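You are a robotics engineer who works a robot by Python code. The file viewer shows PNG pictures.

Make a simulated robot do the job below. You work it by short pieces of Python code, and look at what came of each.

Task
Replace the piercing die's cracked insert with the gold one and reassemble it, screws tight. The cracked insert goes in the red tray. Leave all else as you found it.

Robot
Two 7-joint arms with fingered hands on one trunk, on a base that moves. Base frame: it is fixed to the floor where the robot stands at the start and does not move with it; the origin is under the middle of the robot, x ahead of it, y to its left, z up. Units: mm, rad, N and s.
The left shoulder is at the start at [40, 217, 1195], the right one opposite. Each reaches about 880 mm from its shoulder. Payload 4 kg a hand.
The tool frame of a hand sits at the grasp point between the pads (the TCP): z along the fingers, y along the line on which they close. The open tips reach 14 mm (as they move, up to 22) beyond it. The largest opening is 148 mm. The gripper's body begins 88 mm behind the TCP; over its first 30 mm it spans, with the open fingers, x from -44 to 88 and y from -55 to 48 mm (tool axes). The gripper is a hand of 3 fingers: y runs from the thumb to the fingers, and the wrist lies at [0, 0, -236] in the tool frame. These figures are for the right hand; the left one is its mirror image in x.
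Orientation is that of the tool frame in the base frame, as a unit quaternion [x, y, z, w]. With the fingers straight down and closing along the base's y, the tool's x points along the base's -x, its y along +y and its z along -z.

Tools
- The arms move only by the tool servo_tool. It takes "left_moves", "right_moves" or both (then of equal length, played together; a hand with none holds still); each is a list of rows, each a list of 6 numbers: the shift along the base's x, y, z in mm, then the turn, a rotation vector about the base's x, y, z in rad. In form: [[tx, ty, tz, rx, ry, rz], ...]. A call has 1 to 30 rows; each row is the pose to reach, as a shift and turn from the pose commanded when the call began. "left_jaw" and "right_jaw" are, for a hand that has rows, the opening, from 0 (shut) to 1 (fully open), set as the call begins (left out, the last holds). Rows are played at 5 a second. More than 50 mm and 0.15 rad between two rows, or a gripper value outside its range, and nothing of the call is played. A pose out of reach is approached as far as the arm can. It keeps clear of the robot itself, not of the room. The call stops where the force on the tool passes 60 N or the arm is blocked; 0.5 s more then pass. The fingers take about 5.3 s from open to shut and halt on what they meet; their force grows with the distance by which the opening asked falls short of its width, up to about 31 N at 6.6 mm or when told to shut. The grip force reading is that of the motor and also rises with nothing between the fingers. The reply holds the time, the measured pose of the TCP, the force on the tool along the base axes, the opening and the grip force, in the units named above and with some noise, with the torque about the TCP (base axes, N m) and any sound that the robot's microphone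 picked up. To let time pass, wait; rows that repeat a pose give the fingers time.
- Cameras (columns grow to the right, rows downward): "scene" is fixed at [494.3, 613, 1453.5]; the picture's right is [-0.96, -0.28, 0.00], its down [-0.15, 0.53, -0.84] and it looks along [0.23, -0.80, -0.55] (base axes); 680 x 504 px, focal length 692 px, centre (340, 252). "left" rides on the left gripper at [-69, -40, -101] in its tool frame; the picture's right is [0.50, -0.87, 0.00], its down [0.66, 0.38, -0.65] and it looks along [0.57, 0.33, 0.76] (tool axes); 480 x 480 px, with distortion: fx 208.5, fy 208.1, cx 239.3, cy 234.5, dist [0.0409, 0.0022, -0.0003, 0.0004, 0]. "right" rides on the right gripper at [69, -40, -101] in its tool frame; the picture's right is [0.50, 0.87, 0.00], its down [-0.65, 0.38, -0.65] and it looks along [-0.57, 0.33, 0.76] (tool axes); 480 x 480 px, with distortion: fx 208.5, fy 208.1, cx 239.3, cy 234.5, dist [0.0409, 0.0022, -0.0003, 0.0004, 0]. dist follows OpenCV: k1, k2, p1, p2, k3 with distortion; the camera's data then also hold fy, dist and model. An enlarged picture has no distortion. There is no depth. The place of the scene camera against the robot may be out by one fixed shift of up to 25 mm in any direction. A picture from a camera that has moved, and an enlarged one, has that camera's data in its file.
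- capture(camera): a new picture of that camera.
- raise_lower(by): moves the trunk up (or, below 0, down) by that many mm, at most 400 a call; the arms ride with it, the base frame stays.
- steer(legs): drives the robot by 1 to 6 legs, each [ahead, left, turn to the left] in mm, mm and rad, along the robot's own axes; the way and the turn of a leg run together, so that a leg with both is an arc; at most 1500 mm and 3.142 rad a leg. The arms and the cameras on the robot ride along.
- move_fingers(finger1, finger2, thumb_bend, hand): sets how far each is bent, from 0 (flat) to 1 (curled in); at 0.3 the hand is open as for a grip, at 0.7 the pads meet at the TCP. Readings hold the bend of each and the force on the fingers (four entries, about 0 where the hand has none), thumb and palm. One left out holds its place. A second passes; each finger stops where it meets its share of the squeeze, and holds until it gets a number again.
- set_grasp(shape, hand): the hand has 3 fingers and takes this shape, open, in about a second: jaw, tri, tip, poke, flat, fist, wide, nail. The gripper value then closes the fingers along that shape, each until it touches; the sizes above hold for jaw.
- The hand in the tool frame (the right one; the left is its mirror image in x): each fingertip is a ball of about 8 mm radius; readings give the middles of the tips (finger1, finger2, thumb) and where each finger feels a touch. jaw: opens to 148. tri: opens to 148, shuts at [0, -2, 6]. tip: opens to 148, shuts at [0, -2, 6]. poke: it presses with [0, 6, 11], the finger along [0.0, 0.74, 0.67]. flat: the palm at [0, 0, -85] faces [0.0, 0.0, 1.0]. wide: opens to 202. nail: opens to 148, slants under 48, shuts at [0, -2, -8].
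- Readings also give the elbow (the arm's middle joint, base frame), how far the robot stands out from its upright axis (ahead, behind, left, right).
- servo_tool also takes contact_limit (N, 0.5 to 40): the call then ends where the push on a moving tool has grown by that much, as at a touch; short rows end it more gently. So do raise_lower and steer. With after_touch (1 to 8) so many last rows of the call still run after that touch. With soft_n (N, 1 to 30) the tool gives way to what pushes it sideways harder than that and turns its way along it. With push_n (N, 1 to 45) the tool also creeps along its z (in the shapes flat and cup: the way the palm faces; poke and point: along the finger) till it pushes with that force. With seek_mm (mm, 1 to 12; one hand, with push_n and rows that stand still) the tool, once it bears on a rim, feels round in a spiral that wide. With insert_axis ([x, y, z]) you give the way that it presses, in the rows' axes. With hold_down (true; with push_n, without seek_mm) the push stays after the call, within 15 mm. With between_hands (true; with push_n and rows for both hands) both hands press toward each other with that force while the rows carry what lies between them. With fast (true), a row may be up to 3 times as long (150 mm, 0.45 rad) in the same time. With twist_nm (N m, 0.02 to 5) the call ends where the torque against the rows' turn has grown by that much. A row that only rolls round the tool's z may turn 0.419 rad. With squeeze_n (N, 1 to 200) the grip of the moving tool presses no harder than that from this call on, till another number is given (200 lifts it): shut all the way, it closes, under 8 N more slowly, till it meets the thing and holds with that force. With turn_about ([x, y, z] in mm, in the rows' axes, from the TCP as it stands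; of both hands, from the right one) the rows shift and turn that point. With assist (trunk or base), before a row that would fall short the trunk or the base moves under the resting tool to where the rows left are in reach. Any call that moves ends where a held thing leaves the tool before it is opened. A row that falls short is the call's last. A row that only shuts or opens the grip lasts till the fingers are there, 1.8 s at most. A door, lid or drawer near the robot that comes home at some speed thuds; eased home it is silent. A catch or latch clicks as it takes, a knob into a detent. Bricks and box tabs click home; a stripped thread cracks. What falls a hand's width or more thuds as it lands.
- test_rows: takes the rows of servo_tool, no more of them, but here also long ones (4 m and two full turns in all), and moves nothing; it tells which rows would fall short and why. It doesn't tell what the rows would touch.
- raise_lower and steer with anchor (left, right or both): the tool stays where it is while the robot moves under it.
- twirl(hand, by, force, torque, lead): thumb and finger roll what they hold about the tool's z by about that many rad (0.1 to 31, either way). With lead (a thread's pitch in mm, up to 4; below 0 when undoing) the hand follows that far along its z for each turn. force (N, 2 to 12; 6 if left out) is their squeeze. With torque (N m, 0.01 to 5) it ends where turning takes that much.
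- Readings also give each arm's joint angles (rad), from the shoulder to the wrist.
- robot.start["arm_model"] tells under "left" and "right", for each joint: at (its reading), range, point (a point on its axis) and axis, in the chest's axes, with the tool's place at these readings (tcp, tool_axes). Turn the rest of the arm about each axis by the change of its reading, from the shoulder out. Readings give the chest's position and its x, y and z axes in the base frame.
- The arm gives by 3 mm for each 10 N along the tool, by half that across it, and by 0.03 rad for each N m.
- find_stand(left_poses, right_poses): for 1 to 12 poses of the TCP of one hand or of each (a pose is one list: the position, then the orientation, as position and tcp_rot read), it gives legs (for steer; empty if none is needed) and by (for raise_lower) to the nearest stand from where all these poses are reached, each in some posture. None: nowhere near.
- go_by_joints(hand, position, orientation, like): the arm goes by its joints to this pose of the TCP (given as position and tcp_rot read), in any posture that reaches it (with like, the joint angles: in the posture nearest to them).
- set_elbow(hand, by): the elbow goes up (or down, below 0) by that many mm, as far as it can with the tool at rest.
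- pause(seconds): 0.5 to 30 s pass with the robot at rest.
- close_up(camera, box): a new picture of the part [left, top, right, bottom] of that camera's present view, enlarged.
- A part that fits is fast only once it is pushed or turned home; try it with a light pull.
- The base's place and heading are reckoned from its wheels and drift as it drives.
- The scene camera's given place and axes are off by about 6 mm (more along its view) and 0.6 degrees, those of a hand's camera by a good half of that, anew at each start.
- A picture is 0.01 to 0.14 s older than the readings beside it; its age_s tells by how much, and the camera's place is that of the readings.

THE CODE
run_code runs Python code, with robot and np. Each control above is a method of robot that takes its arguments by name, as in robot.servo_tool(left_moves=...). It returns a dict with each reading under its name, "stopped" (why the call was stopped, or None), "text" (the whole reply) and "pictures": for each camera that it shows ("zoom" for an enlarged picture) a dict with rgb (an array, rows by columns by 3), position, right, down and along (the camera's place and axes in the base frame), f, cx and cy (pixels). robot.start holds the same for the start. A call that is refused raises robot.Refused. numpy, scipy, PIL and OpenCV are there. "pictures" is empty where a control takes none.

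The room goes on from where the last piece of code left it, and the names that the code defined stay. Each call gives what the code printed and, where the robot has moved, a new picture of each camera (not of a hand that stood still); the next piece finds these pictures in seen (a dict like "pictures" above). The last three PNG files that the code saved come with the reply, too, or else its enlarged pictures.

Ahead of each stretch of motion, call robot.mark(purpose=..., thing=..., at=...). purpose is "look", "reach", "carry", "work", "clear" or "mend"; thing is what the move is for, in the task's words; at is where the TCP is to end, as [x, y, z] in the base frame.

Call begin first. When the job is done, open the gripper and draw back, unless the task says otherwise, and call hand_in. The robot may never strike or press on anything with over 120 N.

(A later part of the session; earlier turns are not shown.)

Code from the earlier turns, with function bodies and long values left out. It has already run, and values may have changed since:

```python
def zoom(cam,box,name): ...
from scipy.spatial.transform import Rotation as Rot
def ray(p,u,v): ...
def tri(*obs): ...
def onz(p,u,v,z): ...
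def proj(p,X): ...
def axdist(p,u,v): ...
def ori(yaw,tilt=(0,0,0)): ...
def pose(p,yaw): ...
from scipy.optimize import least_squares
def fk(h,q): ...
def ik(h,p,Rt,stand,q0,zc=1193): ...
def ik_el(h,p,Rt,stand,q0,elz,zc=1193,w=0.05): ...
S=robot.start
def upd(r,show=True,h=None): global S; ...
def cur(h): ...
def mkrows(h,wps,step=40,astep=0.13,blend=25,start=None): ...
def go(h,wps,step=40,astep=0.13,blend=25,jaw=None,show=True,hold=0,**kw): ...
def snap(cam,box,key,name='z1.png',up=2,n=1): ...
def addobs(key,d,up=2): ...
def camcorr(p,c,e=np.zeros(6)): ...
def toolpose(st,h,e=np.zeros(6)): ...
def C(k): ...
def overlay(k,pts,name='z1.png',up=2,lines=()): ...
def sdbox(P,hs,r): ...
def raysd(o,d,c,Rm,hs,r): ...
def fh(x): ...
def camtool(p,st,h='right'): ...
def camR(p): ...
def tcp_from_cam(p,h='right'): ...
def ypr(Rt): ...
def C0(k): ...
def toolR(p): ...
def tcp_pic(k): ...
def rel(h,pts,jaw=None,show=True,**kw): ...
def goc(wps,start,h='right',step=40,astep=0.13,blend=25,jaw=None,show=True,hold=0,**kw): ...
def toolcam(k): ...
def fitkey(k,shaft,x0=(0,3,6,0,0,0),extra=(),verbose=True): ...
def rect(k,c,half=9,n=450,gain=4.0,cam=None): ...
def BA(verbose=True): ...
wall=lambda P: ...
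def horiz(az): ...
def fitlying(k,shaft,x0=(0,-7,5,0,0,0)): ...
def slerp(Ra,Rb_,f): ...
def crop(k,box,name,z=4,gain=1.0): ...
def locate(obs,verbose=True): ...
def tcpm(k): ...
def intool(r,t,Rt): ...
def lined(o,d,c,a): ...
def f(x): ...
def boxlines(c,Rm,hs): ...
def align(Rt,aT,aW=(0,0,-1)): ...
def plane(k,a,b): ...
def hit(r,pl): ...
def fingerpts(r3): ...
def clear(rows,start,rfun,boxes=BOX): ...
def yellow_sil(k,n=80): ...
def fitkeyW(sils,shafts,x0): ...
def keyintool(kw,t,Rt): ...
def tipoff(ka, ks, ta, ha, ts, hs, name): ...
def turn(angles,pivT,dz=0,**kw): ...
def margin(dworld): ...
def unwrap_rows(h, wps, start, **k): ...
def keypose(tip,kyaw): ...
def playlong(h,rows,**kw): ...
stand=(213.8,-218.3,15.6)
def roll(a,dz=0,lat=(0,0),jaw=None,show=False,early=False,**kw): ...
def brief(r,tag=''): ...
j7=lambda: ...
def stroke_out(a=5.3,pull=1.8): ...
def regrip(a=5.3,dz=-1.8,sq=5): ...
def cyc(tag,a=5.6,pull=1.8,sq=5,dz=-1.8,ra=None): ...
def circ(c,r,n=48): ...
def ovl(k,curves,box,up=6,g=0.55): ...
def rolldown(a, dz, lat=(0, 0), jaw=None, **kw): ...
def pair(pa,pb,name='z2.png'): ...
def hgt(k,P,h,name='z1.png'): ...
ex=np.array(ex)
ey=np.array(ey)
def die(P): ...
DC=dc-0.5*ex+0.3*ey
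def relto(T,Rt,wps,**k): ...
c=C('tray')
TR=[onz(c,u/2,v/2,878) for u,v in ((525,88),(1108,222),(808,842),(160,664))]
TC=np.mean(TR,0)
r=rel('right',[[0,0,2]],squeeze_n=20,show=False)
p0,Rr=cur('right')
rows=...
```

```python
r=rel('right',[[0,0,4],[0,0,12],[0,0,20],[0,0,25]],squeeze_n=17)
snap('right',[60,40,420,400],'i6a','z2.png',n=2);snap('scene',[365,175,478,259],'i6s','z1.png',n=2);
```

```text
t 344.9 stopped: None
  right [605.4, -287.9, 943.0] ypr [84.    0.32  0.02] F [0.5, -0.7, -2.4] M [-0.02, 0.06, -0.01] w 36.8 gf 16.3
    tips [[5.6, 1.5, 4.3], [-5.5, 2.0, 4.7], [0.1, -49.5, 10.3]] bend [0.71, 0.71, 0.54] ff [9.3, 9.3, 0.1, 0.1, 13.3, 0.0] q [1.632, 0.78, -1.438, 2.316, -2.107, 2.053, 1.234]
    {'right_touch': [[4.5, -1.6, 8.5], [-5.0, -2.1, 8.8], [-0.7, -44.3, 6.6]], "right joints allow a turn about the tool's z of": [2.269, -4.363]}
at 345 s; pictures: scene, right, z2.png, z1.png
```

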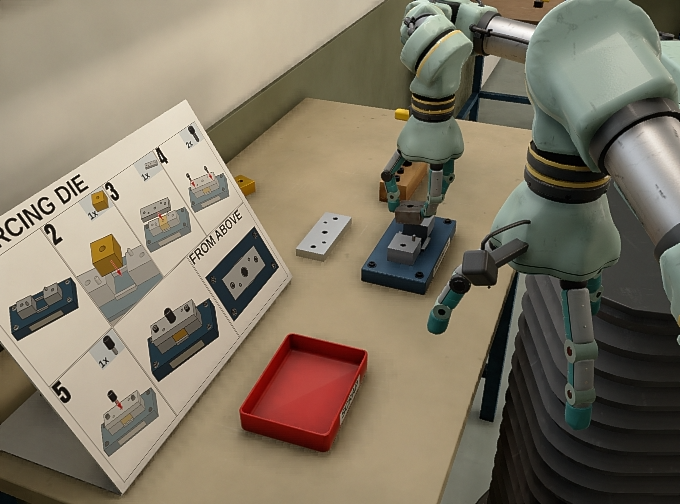

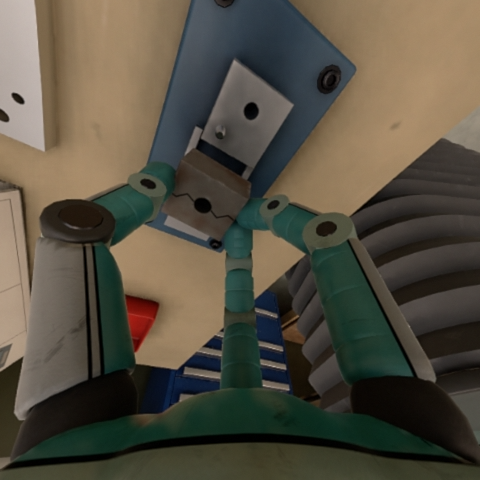

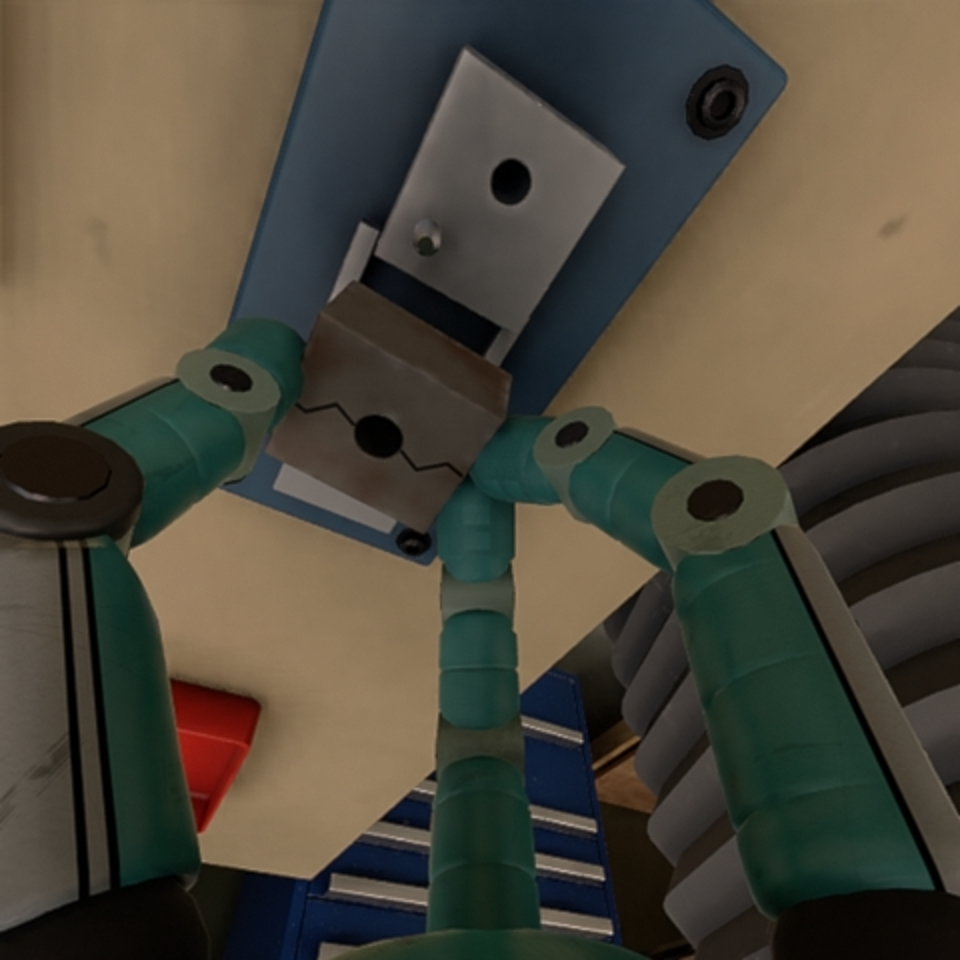

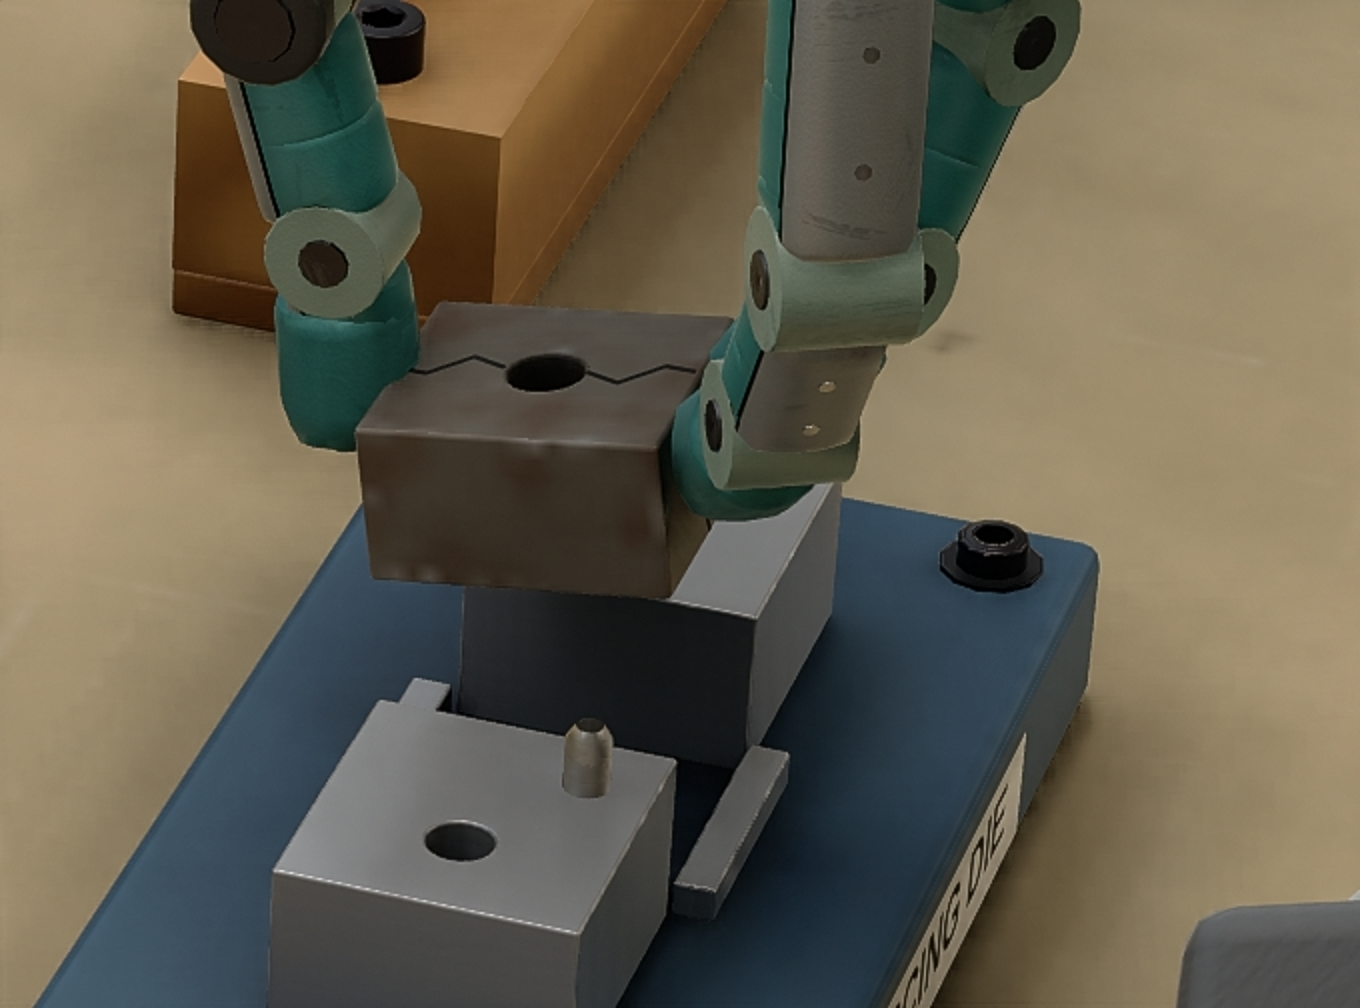

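```python
p0,Rr=cur('right');Rt=ori(86,(0,-6,0));tp=np.array([TC[0]-22,TC[1]-14,0])
go('right',[(p0+[2,10,8],None),(tp+[0,0,935],Rt),(tp+[0,0,886],Rt)],step=32,blend=20)
r=rel('right',[[0,0,z] for z in (-4,-7,-9,-11,-13)],contact_limit=3)
snap('right',[60,40,420,400],'i7a','z2.png',n=2);snap('scene',[225,320,395,460],'i7s','z1.png',n=2);
```

```text
t 348.8 stopped: None
  right [669.4, 33.1, 885.4] ypr [85.87 -6.18  0.26] F [0.6, -0.5, -2.0] M [0.0, 0.05, 0.04] w 36.8 gf 16.6
    tips [[5.6, 1.5, 4.3], [-5.5, 2.0, 4.7], [0.1, -49.5, 10.3]] bend [0.71, 0.71, 0.54] ff [9.2, 9.2, 0.0, 0.1, 13.1, 0.0] q [1.583, -0.106, -1.606, 1.295, -2.255, 1.871, 1.152]
    {'right_touch': [[4.9, -1.8, 7.9], [-5.1, -2.1, 8.4], [0.1, -44.3, 7.2]], "right joints allow a turn about the tool's z of": [2.094, -4.189]}
t 350.5 stopped: stopped in row 5 (right hand): the force on the tool changed by as much as was asked; the commanded pose now lies on the row's line, as far along as the tool got
  right [668.7, 33.9, 875.2] ypr [85.87 -6.34  0.26] F [1.3, -0.3, -1.1] M [0.0, 0.0, 0.01] w 36.7 gf 16.0
    tips [[5.6, 1.5, 4.3], [-5.5, 2.0, 4.7], [0.1, -49.5, 10.3]] bend [0.71, 0.71, 0.54] ff [9.5, 9.3, 0.0, 0.0, 13.5, 0.0] q [1.567, -0.106, -1.614, 1.297, -2.265, 1.857, 1.162]
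    {'right_touch': [[5.0, -2.6, 7.6], [-4.8, -1.7, 7.8], [-0.1, -44.8, 7.5]], "right joints allow a turn about the tool's z of": [2.094, -4.189], 'stopped in row 5 (right hand)': "the force on the tool changed by as much as was asked; the commanded pose now lies on the row's line, as far along as the tool got"}
at 350 s; pictures: scene, right, z2.png, z1.png
```

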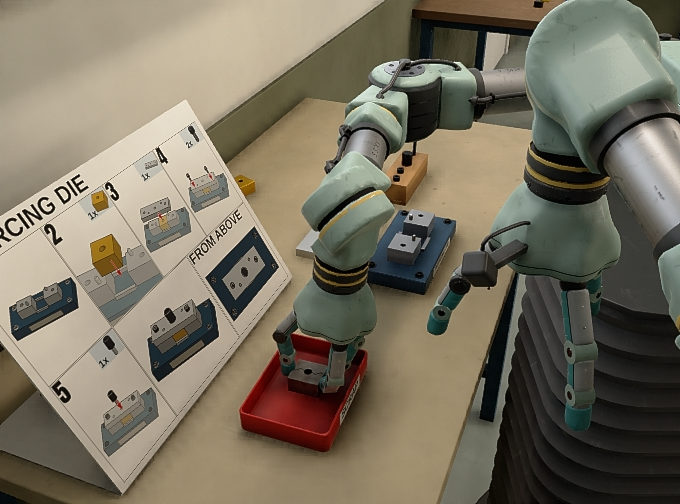

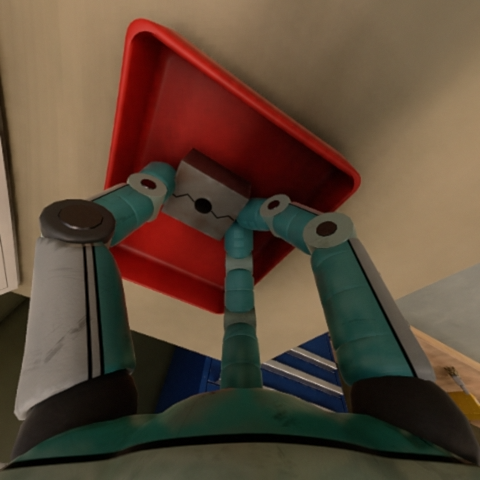

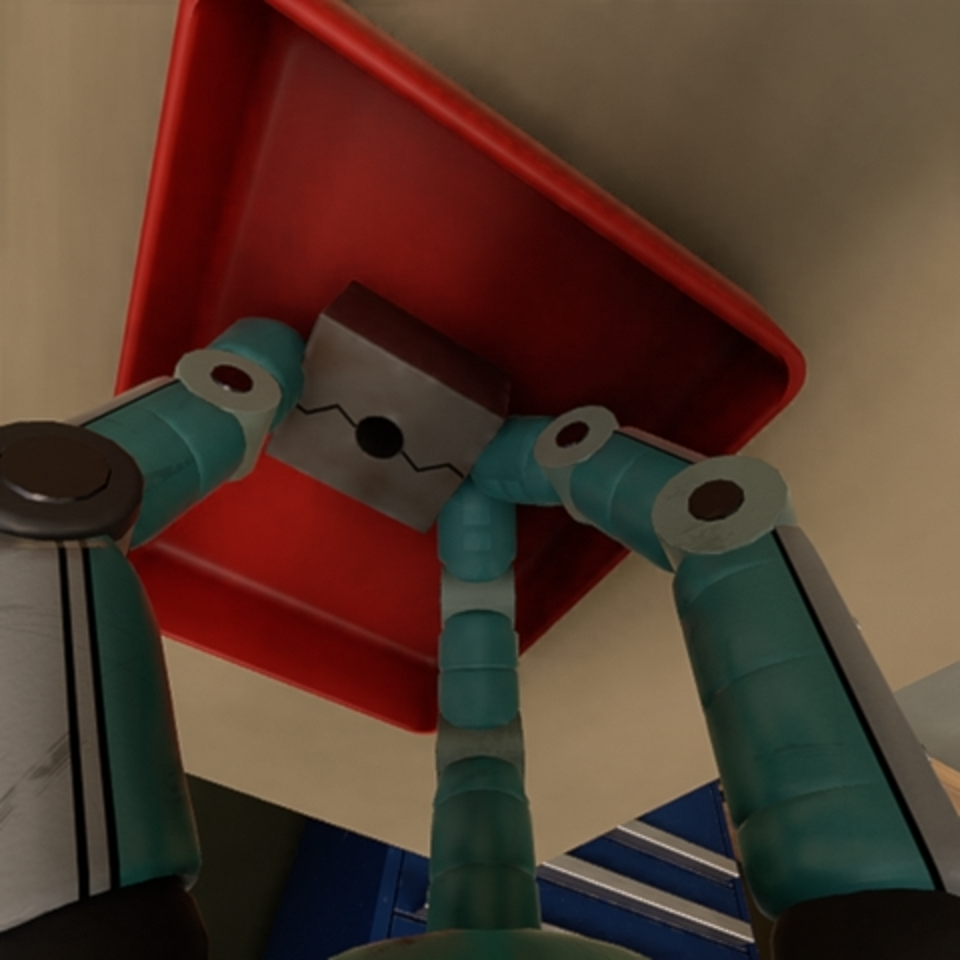

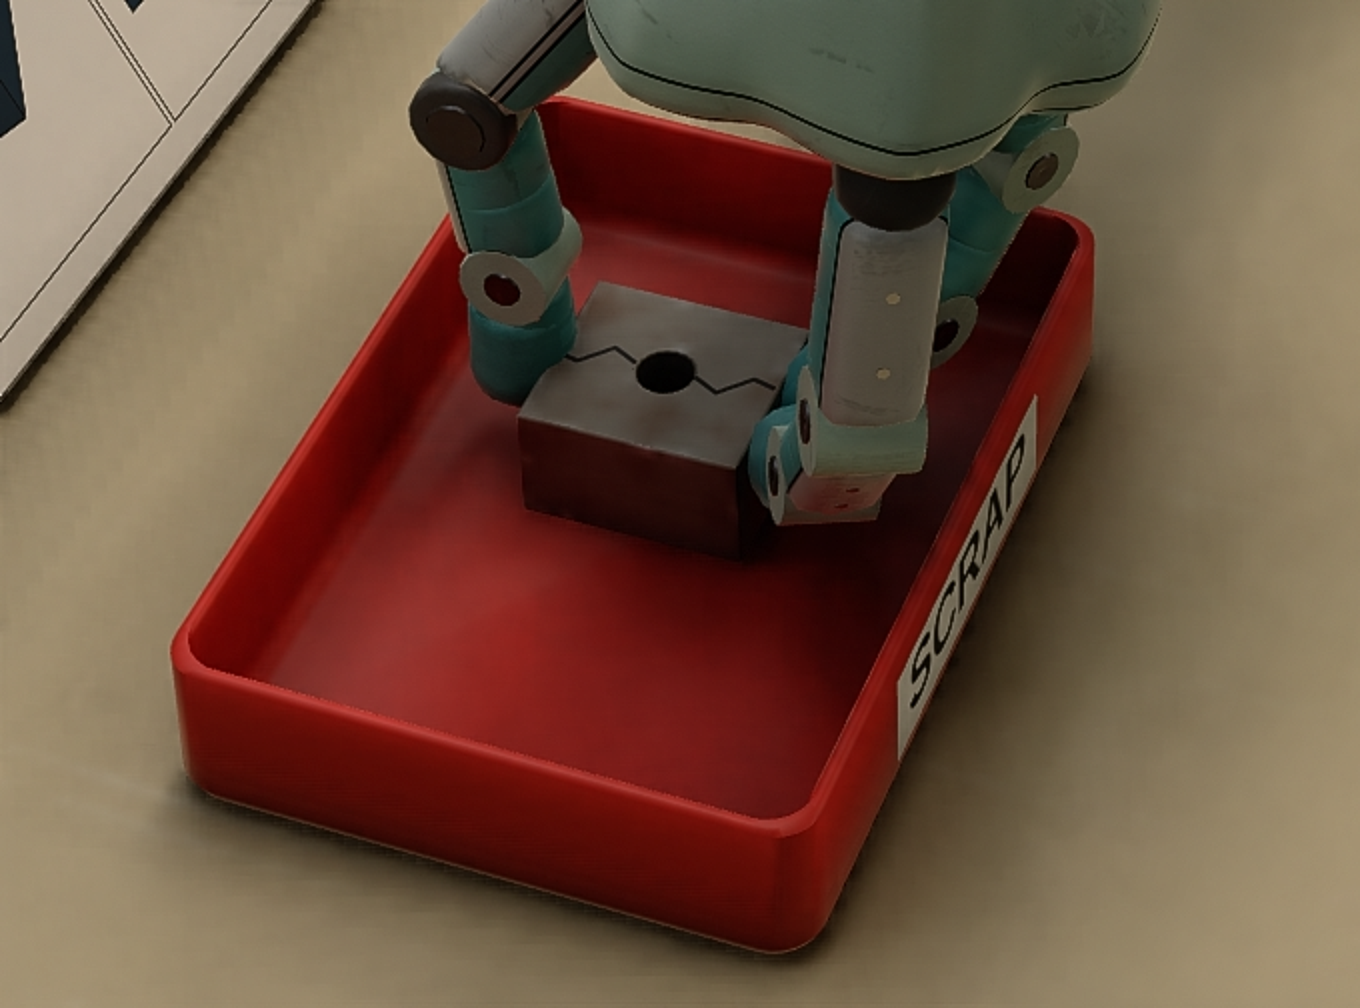

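```python
robot.mark(purpose='clear',thing='cracked insert',at=[664,34,940])
upd(robot.move_fingers(finger1=0.69,finger2=0.69,thumb_bend=0.445,hand='right'),h='right')
snap('scene',[215,165,275,210],'go1','z1.png',n=4);snap('scene',[225,320,395,460],'i8s','z2.png',n=1);
```

```text
t 351.8 stopped: None
  right [668.7, 34.1, 875.0] ypr [85.87 -6.25  0.18] F [0.0, 0.1, 0.1] M [-0.01, 0.01, -0.01] w 48.1 gf 0.2
    tips [[8.8, 5.0, 6.3], [-8.8, 5.2, 5.9], [0.1, -58.0, 5.6]] bend [0.69, 0.69, 0.45] ff [0.1, 0.1, 0.0, 0.0, 0.1, 0.0] q [1.567, -0.106, -1.614, 1.295, -2.265, 1.855, 1.162]
    {'left_mean force': [0.1, 0.11, -0.2], 'right_mean force': [-0.15, -0.18, -0.1]}
at 352 s; pictures: scene, right, z1.png, z2.png
```

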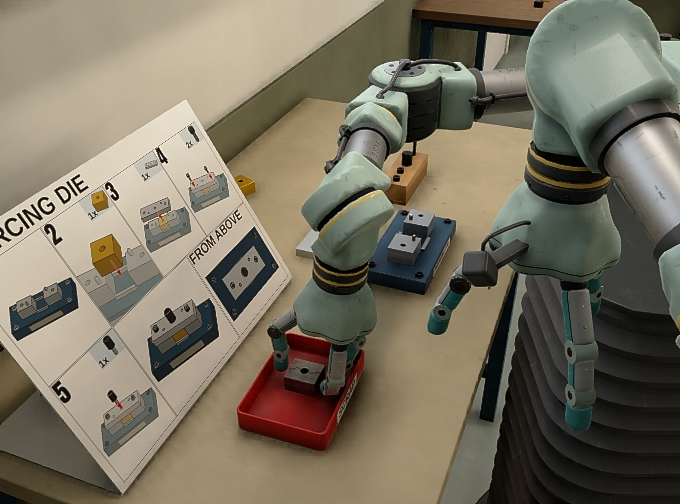

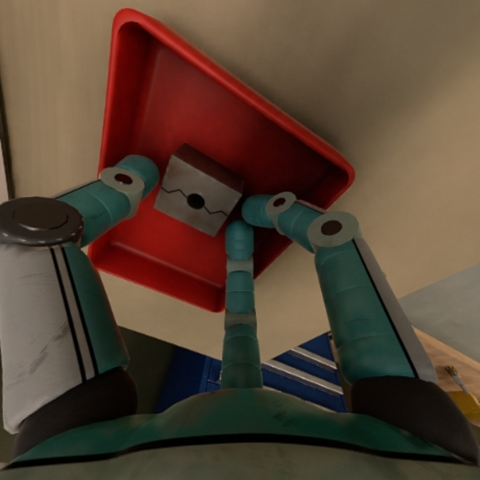

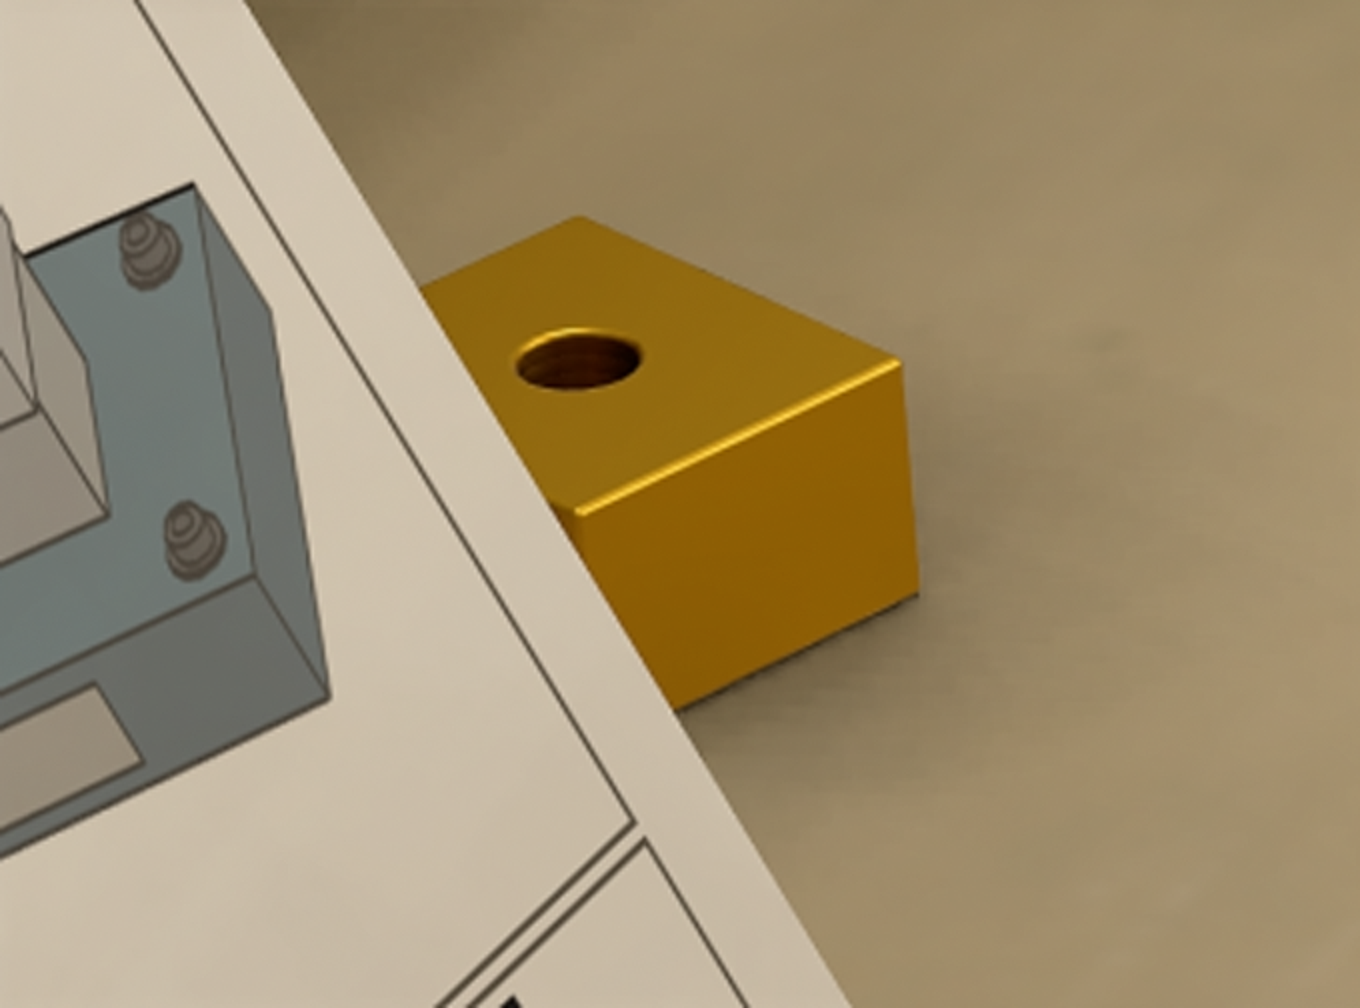

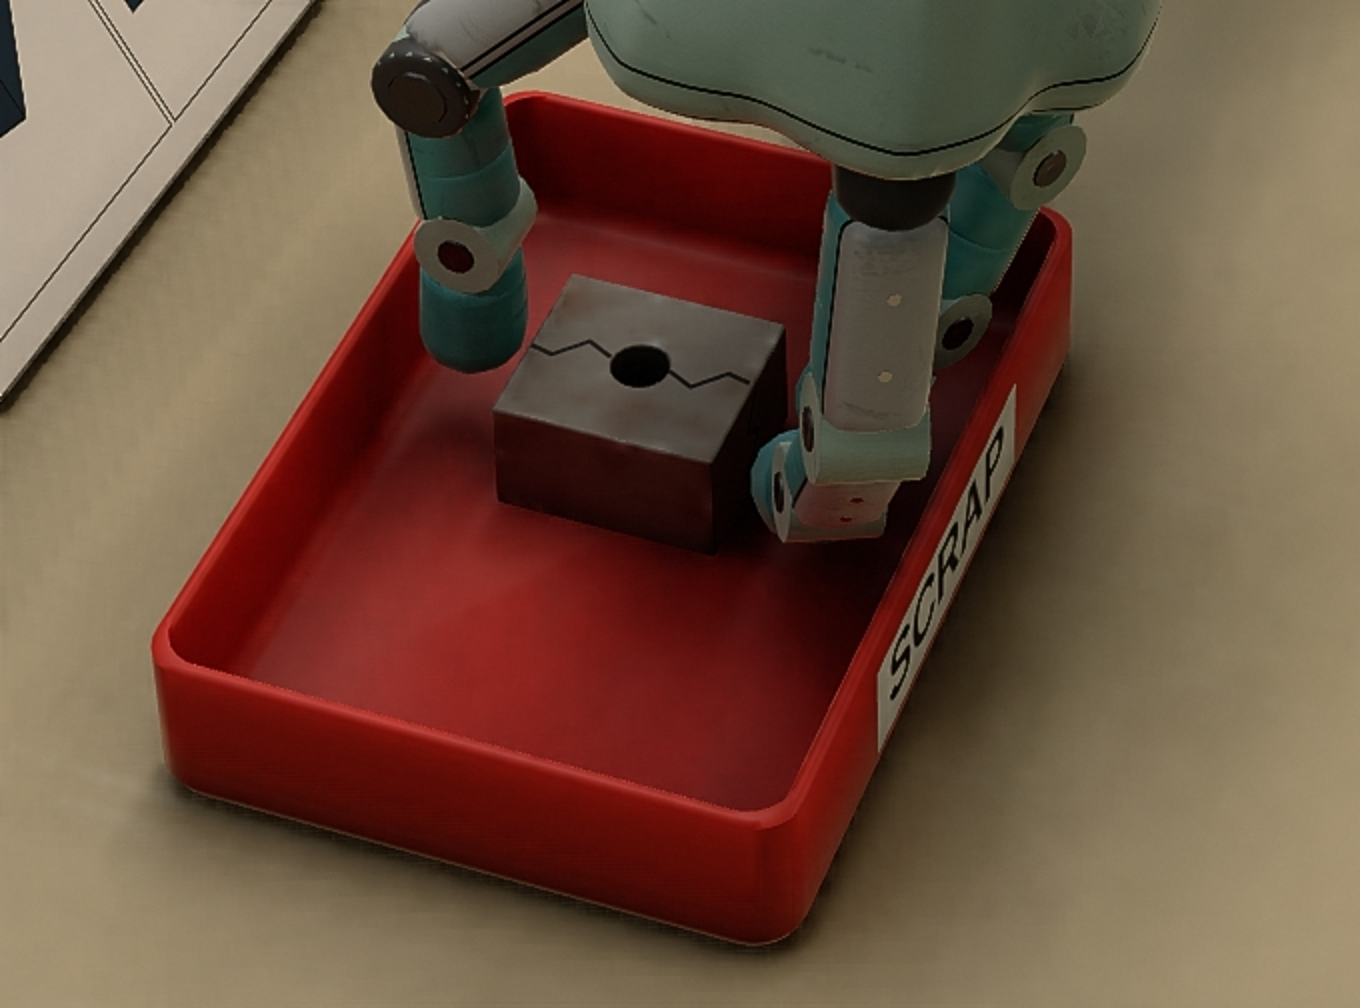

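```python
c=C('go1')
for z in (875.3,):
    G=[onz(c,u/2,v/2,z) for u,v in ((579,213),(905,359),(577,511),(578,358))];print(np.round(G,1))
    for a,b in ((0,1),(1,2)):d=G[b]-G[a];print(np.linalg.norm(d),np.degrees(np.arctan2(d[1],d[0])))
c=C('i8s');Q=[onz(c,u/2,v/2,878) for u,v in ((574,275),(788,323),(713,463),(491,409))]
for a in range(4):d=Q[(a+1)%4]-Q[a];print('old',np.linalg.norm(d),np.degrees(np.arctan2(d[1],d[0])))
GC=(G[0]+G[2])/2;print(GC)
p0,Rr=cur('right')
for tilt in (0,6,10):
    u=np.array([np.cos(np.radians(154)),np.sin(np.radians(154)),0]);Rg=Rot.from_rotvec(np.radians(tilt)*np.cross([0,0,1],u))*ori(64)
    tg=GC+u*25
    rows=mkrows('right',[(p0+[0,0,75],None),([720,-230,965],None),(tg+[0,0,60],Rg),(tg,Rg)],step=40,blend=40)
    print(tilt,len(rows),robot.test_rows(right_moves=rows)['text'])
    print(ik_el('right',tg,Rg,stand,np.array([1.6,0.5,-1.7,1.0,-2,1.7,0.8]),1130,zc=1127))
```

```text
[[ 976.4 -439.6  875.3]
 [ 940.6 -422.4  875.3]
 [ 956.5 -390.7  875.3]
 [ 966.5 -415.4  875.3]]
39.78482239488332 154.2882313041204
35.39648223069371 63.35221323364341
old 39.46971442519695 177.49342362067816
old 35.91634956416053 86.23420658157491
old 39.99028618868488 -3.236541081381789
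old 35.42230854768832 -94.62051086039376
[ 966.45 -415.18  875.3 ]
0 19 every row is in reach
right fingertips at the last pose, as now bent (base frame): [[935.0, -411.0, 870.0], [943.0, -395.0, 870.0], [995.0, -430.0, 870.0]]
(array([ 1.59,  0.51, -1.76,  0.61, -1.97,  1.79,  0.25]), np.float64(4.32334031674295e-13), array([ 666.98, -474.78, 1130.  ]))
6 19 every row is in reach
right fingertips at the last pose, as now bent (base frame): [[936.0, -411.0, 869.0], [944.0, -395.0, 869.0], [995.0, -430.0, 876.0]]
(array([ 1.58,  0.61, -1.7 ,  0.86, -2.09,  1.72,  0.46]), np.float64(7.239215507402453e-13), array([ 660.03, -507.75, 1130.  ]))
10 19 every row is in reach
right fingertips at the last pose, as now bent (base frame): [[936.0, -411.0, 869.0], [944.0, -395.0, 869.0], [995.0, -430.0, 880.0]]
(array([ 1.58,  0.65, -1.7 ,  0.99, -2.16,  1.67,  0.58]), np.float64(5.348462265845828e-13), array([ 656.07, -521.86, 1130.  ]))
at 352 s; pictures: scene
```

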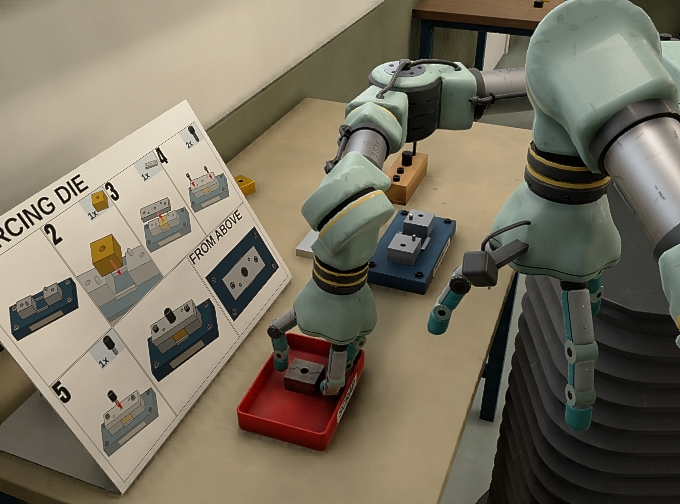

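```python
print(S['right_elbow'])
Rg=Rot.from_rotvec(np.radians(4)*np.cross([0,0,1],u))*ori(63.8);tg=GC+u*26.5
robot.mark(purpose='reach',thing='gold insert',at=list(tg+[0,0,-3]))
go('right',[(p0+[-2,0,75],None),([715,-240,965],None),(tg+[0,0,70],Rg),(tg+[0,0,28],Rg)],step=38,blend=35)
print(S['right_elbow'])
snap('right',[100,70,340,310],'j1a','z2.png',n=2);snap('scene',[205,135,305,210],'j1s','z1.png',n=2);
```

```text
[636.0, -252.4, 1129.4]
t 356.8 stopped: None
  right [940.7, -403.9, 904.6] ypr [63.61 -3.64 -1.52] F [0.0, 0.3, -0.1] M [-0.02, -0.02, 0.01] w 46.9 gf 0.1
    tips [[8.8, 5.0, 6.3], [-8.8, 5.2, 5.9], [-0.7, -56.2, 6.0]] bend [0.69, 0.69, 0.44] ff [0.1, 0.0, 0.0, 0.1, 0.0, 0.0] q [1.646, 0.613, -1.7, 0.853, -2.093, 1.812, 0.403]
    {"right joints allow a turn about the tool's z of": [2.793, -3.316]}
[661.5, -508.2, 1147.4]
at 357 s; pictures: scene, right, z2.png, z1.png
```

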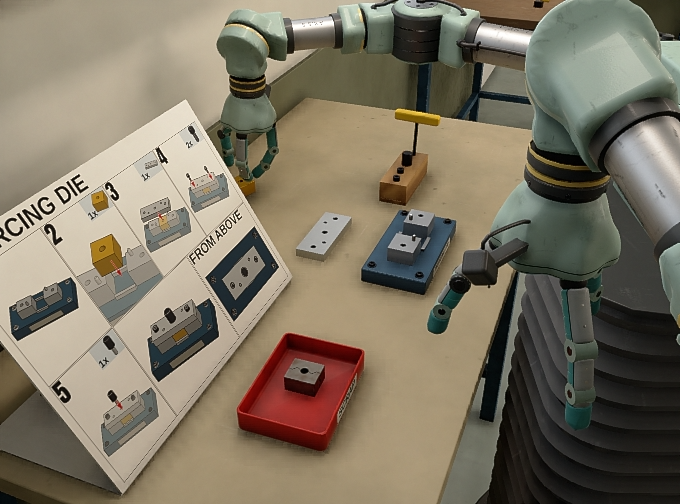

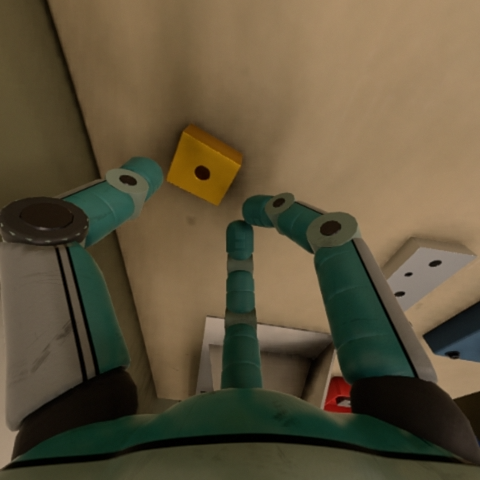

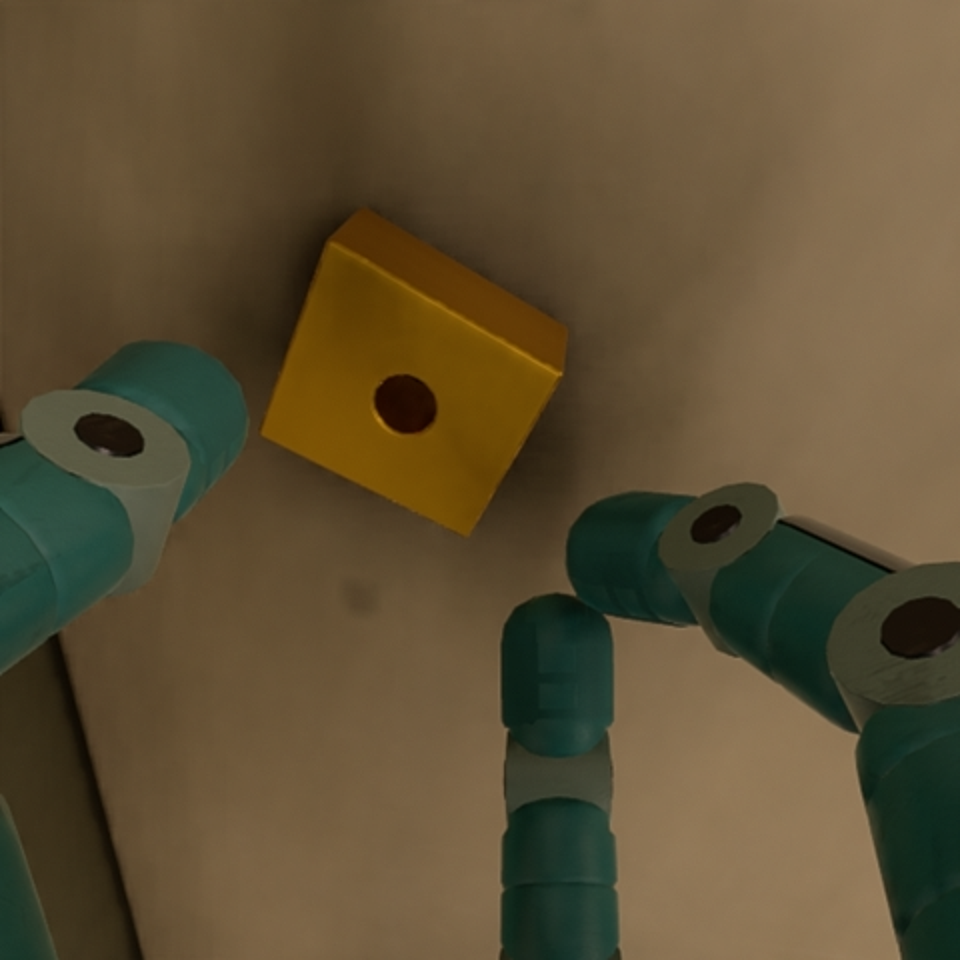

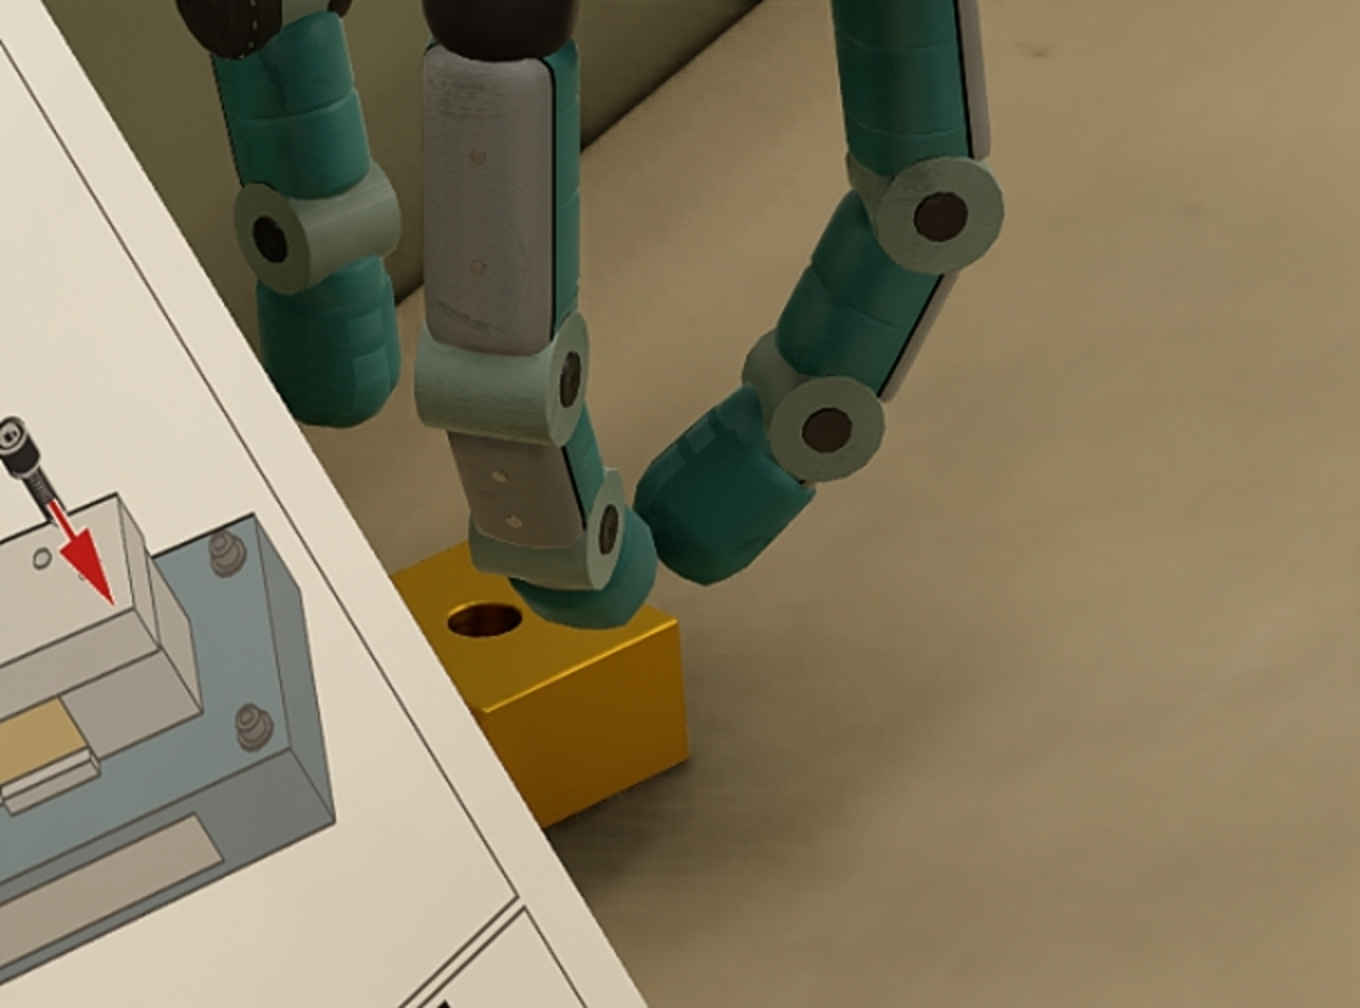

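```python
# insert frame: a along the long axis towards the thumb, b = z x a, origin at the middle of the top
def ipts(L=39.7,W=35.6,H=24): return {'h':(0,0,0),'tc':(L/2,-W/2,0),'tf':(L/2,W/2,0),'fc':(-L/2,-W/2,0),'ff':(-L/2,W/2,0),'tcb':(L/2,-W/2,-H),'tfb':(L/2,W/2,-H),'fcb':(-L/2,-W/2,-H),'ffb':(-L/2,W/2,-H)}
def fitbody(obs,pts,p0,yaw0,flat=False,wt=None):
    def f(x):
        Rb=Rot.from_rotvec([x[3],x[4],0])*Rot.from_euler('z',x[5]);r=[x[3:5]*(1e4 if flat else 0)]
        for k,d in obs.items():
            c=C(k)
            for n,uv in d.items(): r.append(proj(c,x[:3]+Rb.apply(pts[n]))*2-uv)
        return np.concatenate(r)
    s=least_squares(f,np.r_[p0,0,0,np.radians(yaw0)],x_scale=[1,1,1,.02,.02,.02]);x=s.x
    print('body',x[:3],'tilt xy',np.degrees(x[3:5]),'yaw',np.degrees(x[5]).round(2),'res',np.abs(s.fun[2:]).max().round(1))
    return x[:3],Rot.from_rotvec([x[3],x[4],0])*Rot.from_euler('z',x[5])
obs={'j1a':{'h':(405,405),'tc':(328,240),'tf':(260,435),'fc':(565,374),'ff':(471,538),'tcb':(363,206),'fcb':(569,330)},'j1s':{'h':(485,618),'fc':(681,619),'ff':(485,710),'fcb':(690,759)}}
Pg,Rgi=fitbody(obs,ipts(),GC,-26,flat=True)
T,Rt=tcpm('j1a');print(T,ypr(Rt),Rgi.inv().apply(T-Pg))
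fitbody({'j1a':obs['j1a']},ipts(),GC,-26,flat=True);fitbody({'j1a':obs['j1a']},ipts(),GC,-26);
```

```text
body [ 967.85 -419.07  873.39] tilt xy [-0.  0.] yaw -25.52 res 9.9
[ 939.25 -402.94  904.33] [63.49 -3.75 -1.63] [-32.76   2.23  30.93]
body [ 967.61 -419.15  873.41] tilt xy [ 0. -0.] yaw -25.41 res 5.0
body [ 967.52 -419.29  873.51] tilt xy [ 1.05 -0.79] yaw -25.5 res 3.9
at 357 s; pictures: none, as the robot has not moved
```

```python
c=C('j1a')
for z in (873.5,875):
    Q={n:onz(c,uv[0]/2,uv[1]/2,z-(24 if n.endswith('b') else 0)) for n,uv in obs['j1a'].items()}
    print(z,{n:q[:2].round(1).tolist() for n,q in Q.items()})
    for a,b in (('fc','tc'),('ff','tf'),('tc','tf'),('fc','ff')):d=Q[b]-Q[a];print(a,b,np.linalg.norm(d).round(2),np.degrees(np.arctan2(d[1],d[0])).round(1))
locate({'i2a':{'bf_fl':(414,39),'bf_fr':(649,206),'bf_nl':(306,321),'bf_nr':(501,418),'bn_fl':(246,473),'bn_fr':(417,539),'bn_nl':(202,590),'bn_nr':(352,637),'tA':(295,582),'tB':(488,226)}})
c=C('i2a');Q=[onz(c,u_/2,v/2,897.6) for u_,v in ((307,323),(495,417),(417,526),(251,462))]
print([((q-DC)@ex,(q-DC)@ey) for q in Q])
```

```text
873.5 {'h': [967.7, -419.4], 'tc': [977.9, -443.9], 'tf': [993.1, -411.9], 'fc': [941.7, -426.9], 'ff': [956.8, -394.9], 'tcb': [978.4, -443.6], 'fcb': [942.1, -425.8]}
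fc tc 39.99 -25.2
ff tf 40.04 -25.1
tc tf 35.47 64.6
fc ff 35.37 64.7
875 {'h': [967.4, -420.1], 'tc': [977.4, -444.3], 'tf': [992.4, -412.6], 'fc': [941.7, -427.4], 'ff': [956.6, -395.8], 'tcb': [978.0, -443.9], 'fcb': [942.1, -426.3]}
fc tc 39.53 -25.2
ff tf 39.58 -25.1
tc tf 35.07 64.6
fc ff 34.97 64.7
loc e [-0.45 -1.27  0.13  0.03  0.03 -0.22] max res 3.2
[(np.float64(19.6480107068659), np.float64(-17.443387492140285)), (np.float64(-19.328453917105165), np.float64(-17.45237671434791)), (np.float64(-18.656221752985598), np.float64(16.840443050607046)), (np.float64(20.002195461451386), np.float64(17.64038593288026))]
at 357 s; pictures: none, as the robot has not moved
```

```python
Pg=np.array([967.3,-419.8,874.3]);ua=np.array([np.cos(np.radians(-25.2)),np.sin(np.radians(-25.2)),0])
Rg=Rot.from_rotvec(np.radians(4)*np.cross([0,0,1],-ua))*ori(64.8);tg=Pg-25.8*ua
relto(T,Rt,[(tg+[0,0,19],Rg)],step=10,show=False)
r=rel('right',[[0,0,-5],[0,0,-10],[0,0,-15],[0,0,-19]],contact_limit=2,show=False);brief(r,'down')
snap('right',[100,90,340,330],'j2a','z2.png',n=2);snap('scene',[205,145,305,220],'j2s','z1.png',n=2);
```

```text
down t 359.1 [946.0, -411.0, 873.4] j7 0.36 F [0.1, -0.2, -1.0] Mz 0.0 w 46.9 ff [0.0, 0.0, 0.1, 0.0, 0.0, 0.1] None None  []
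at 359 s; pictures: scene, right, z2.png, z1.png
```

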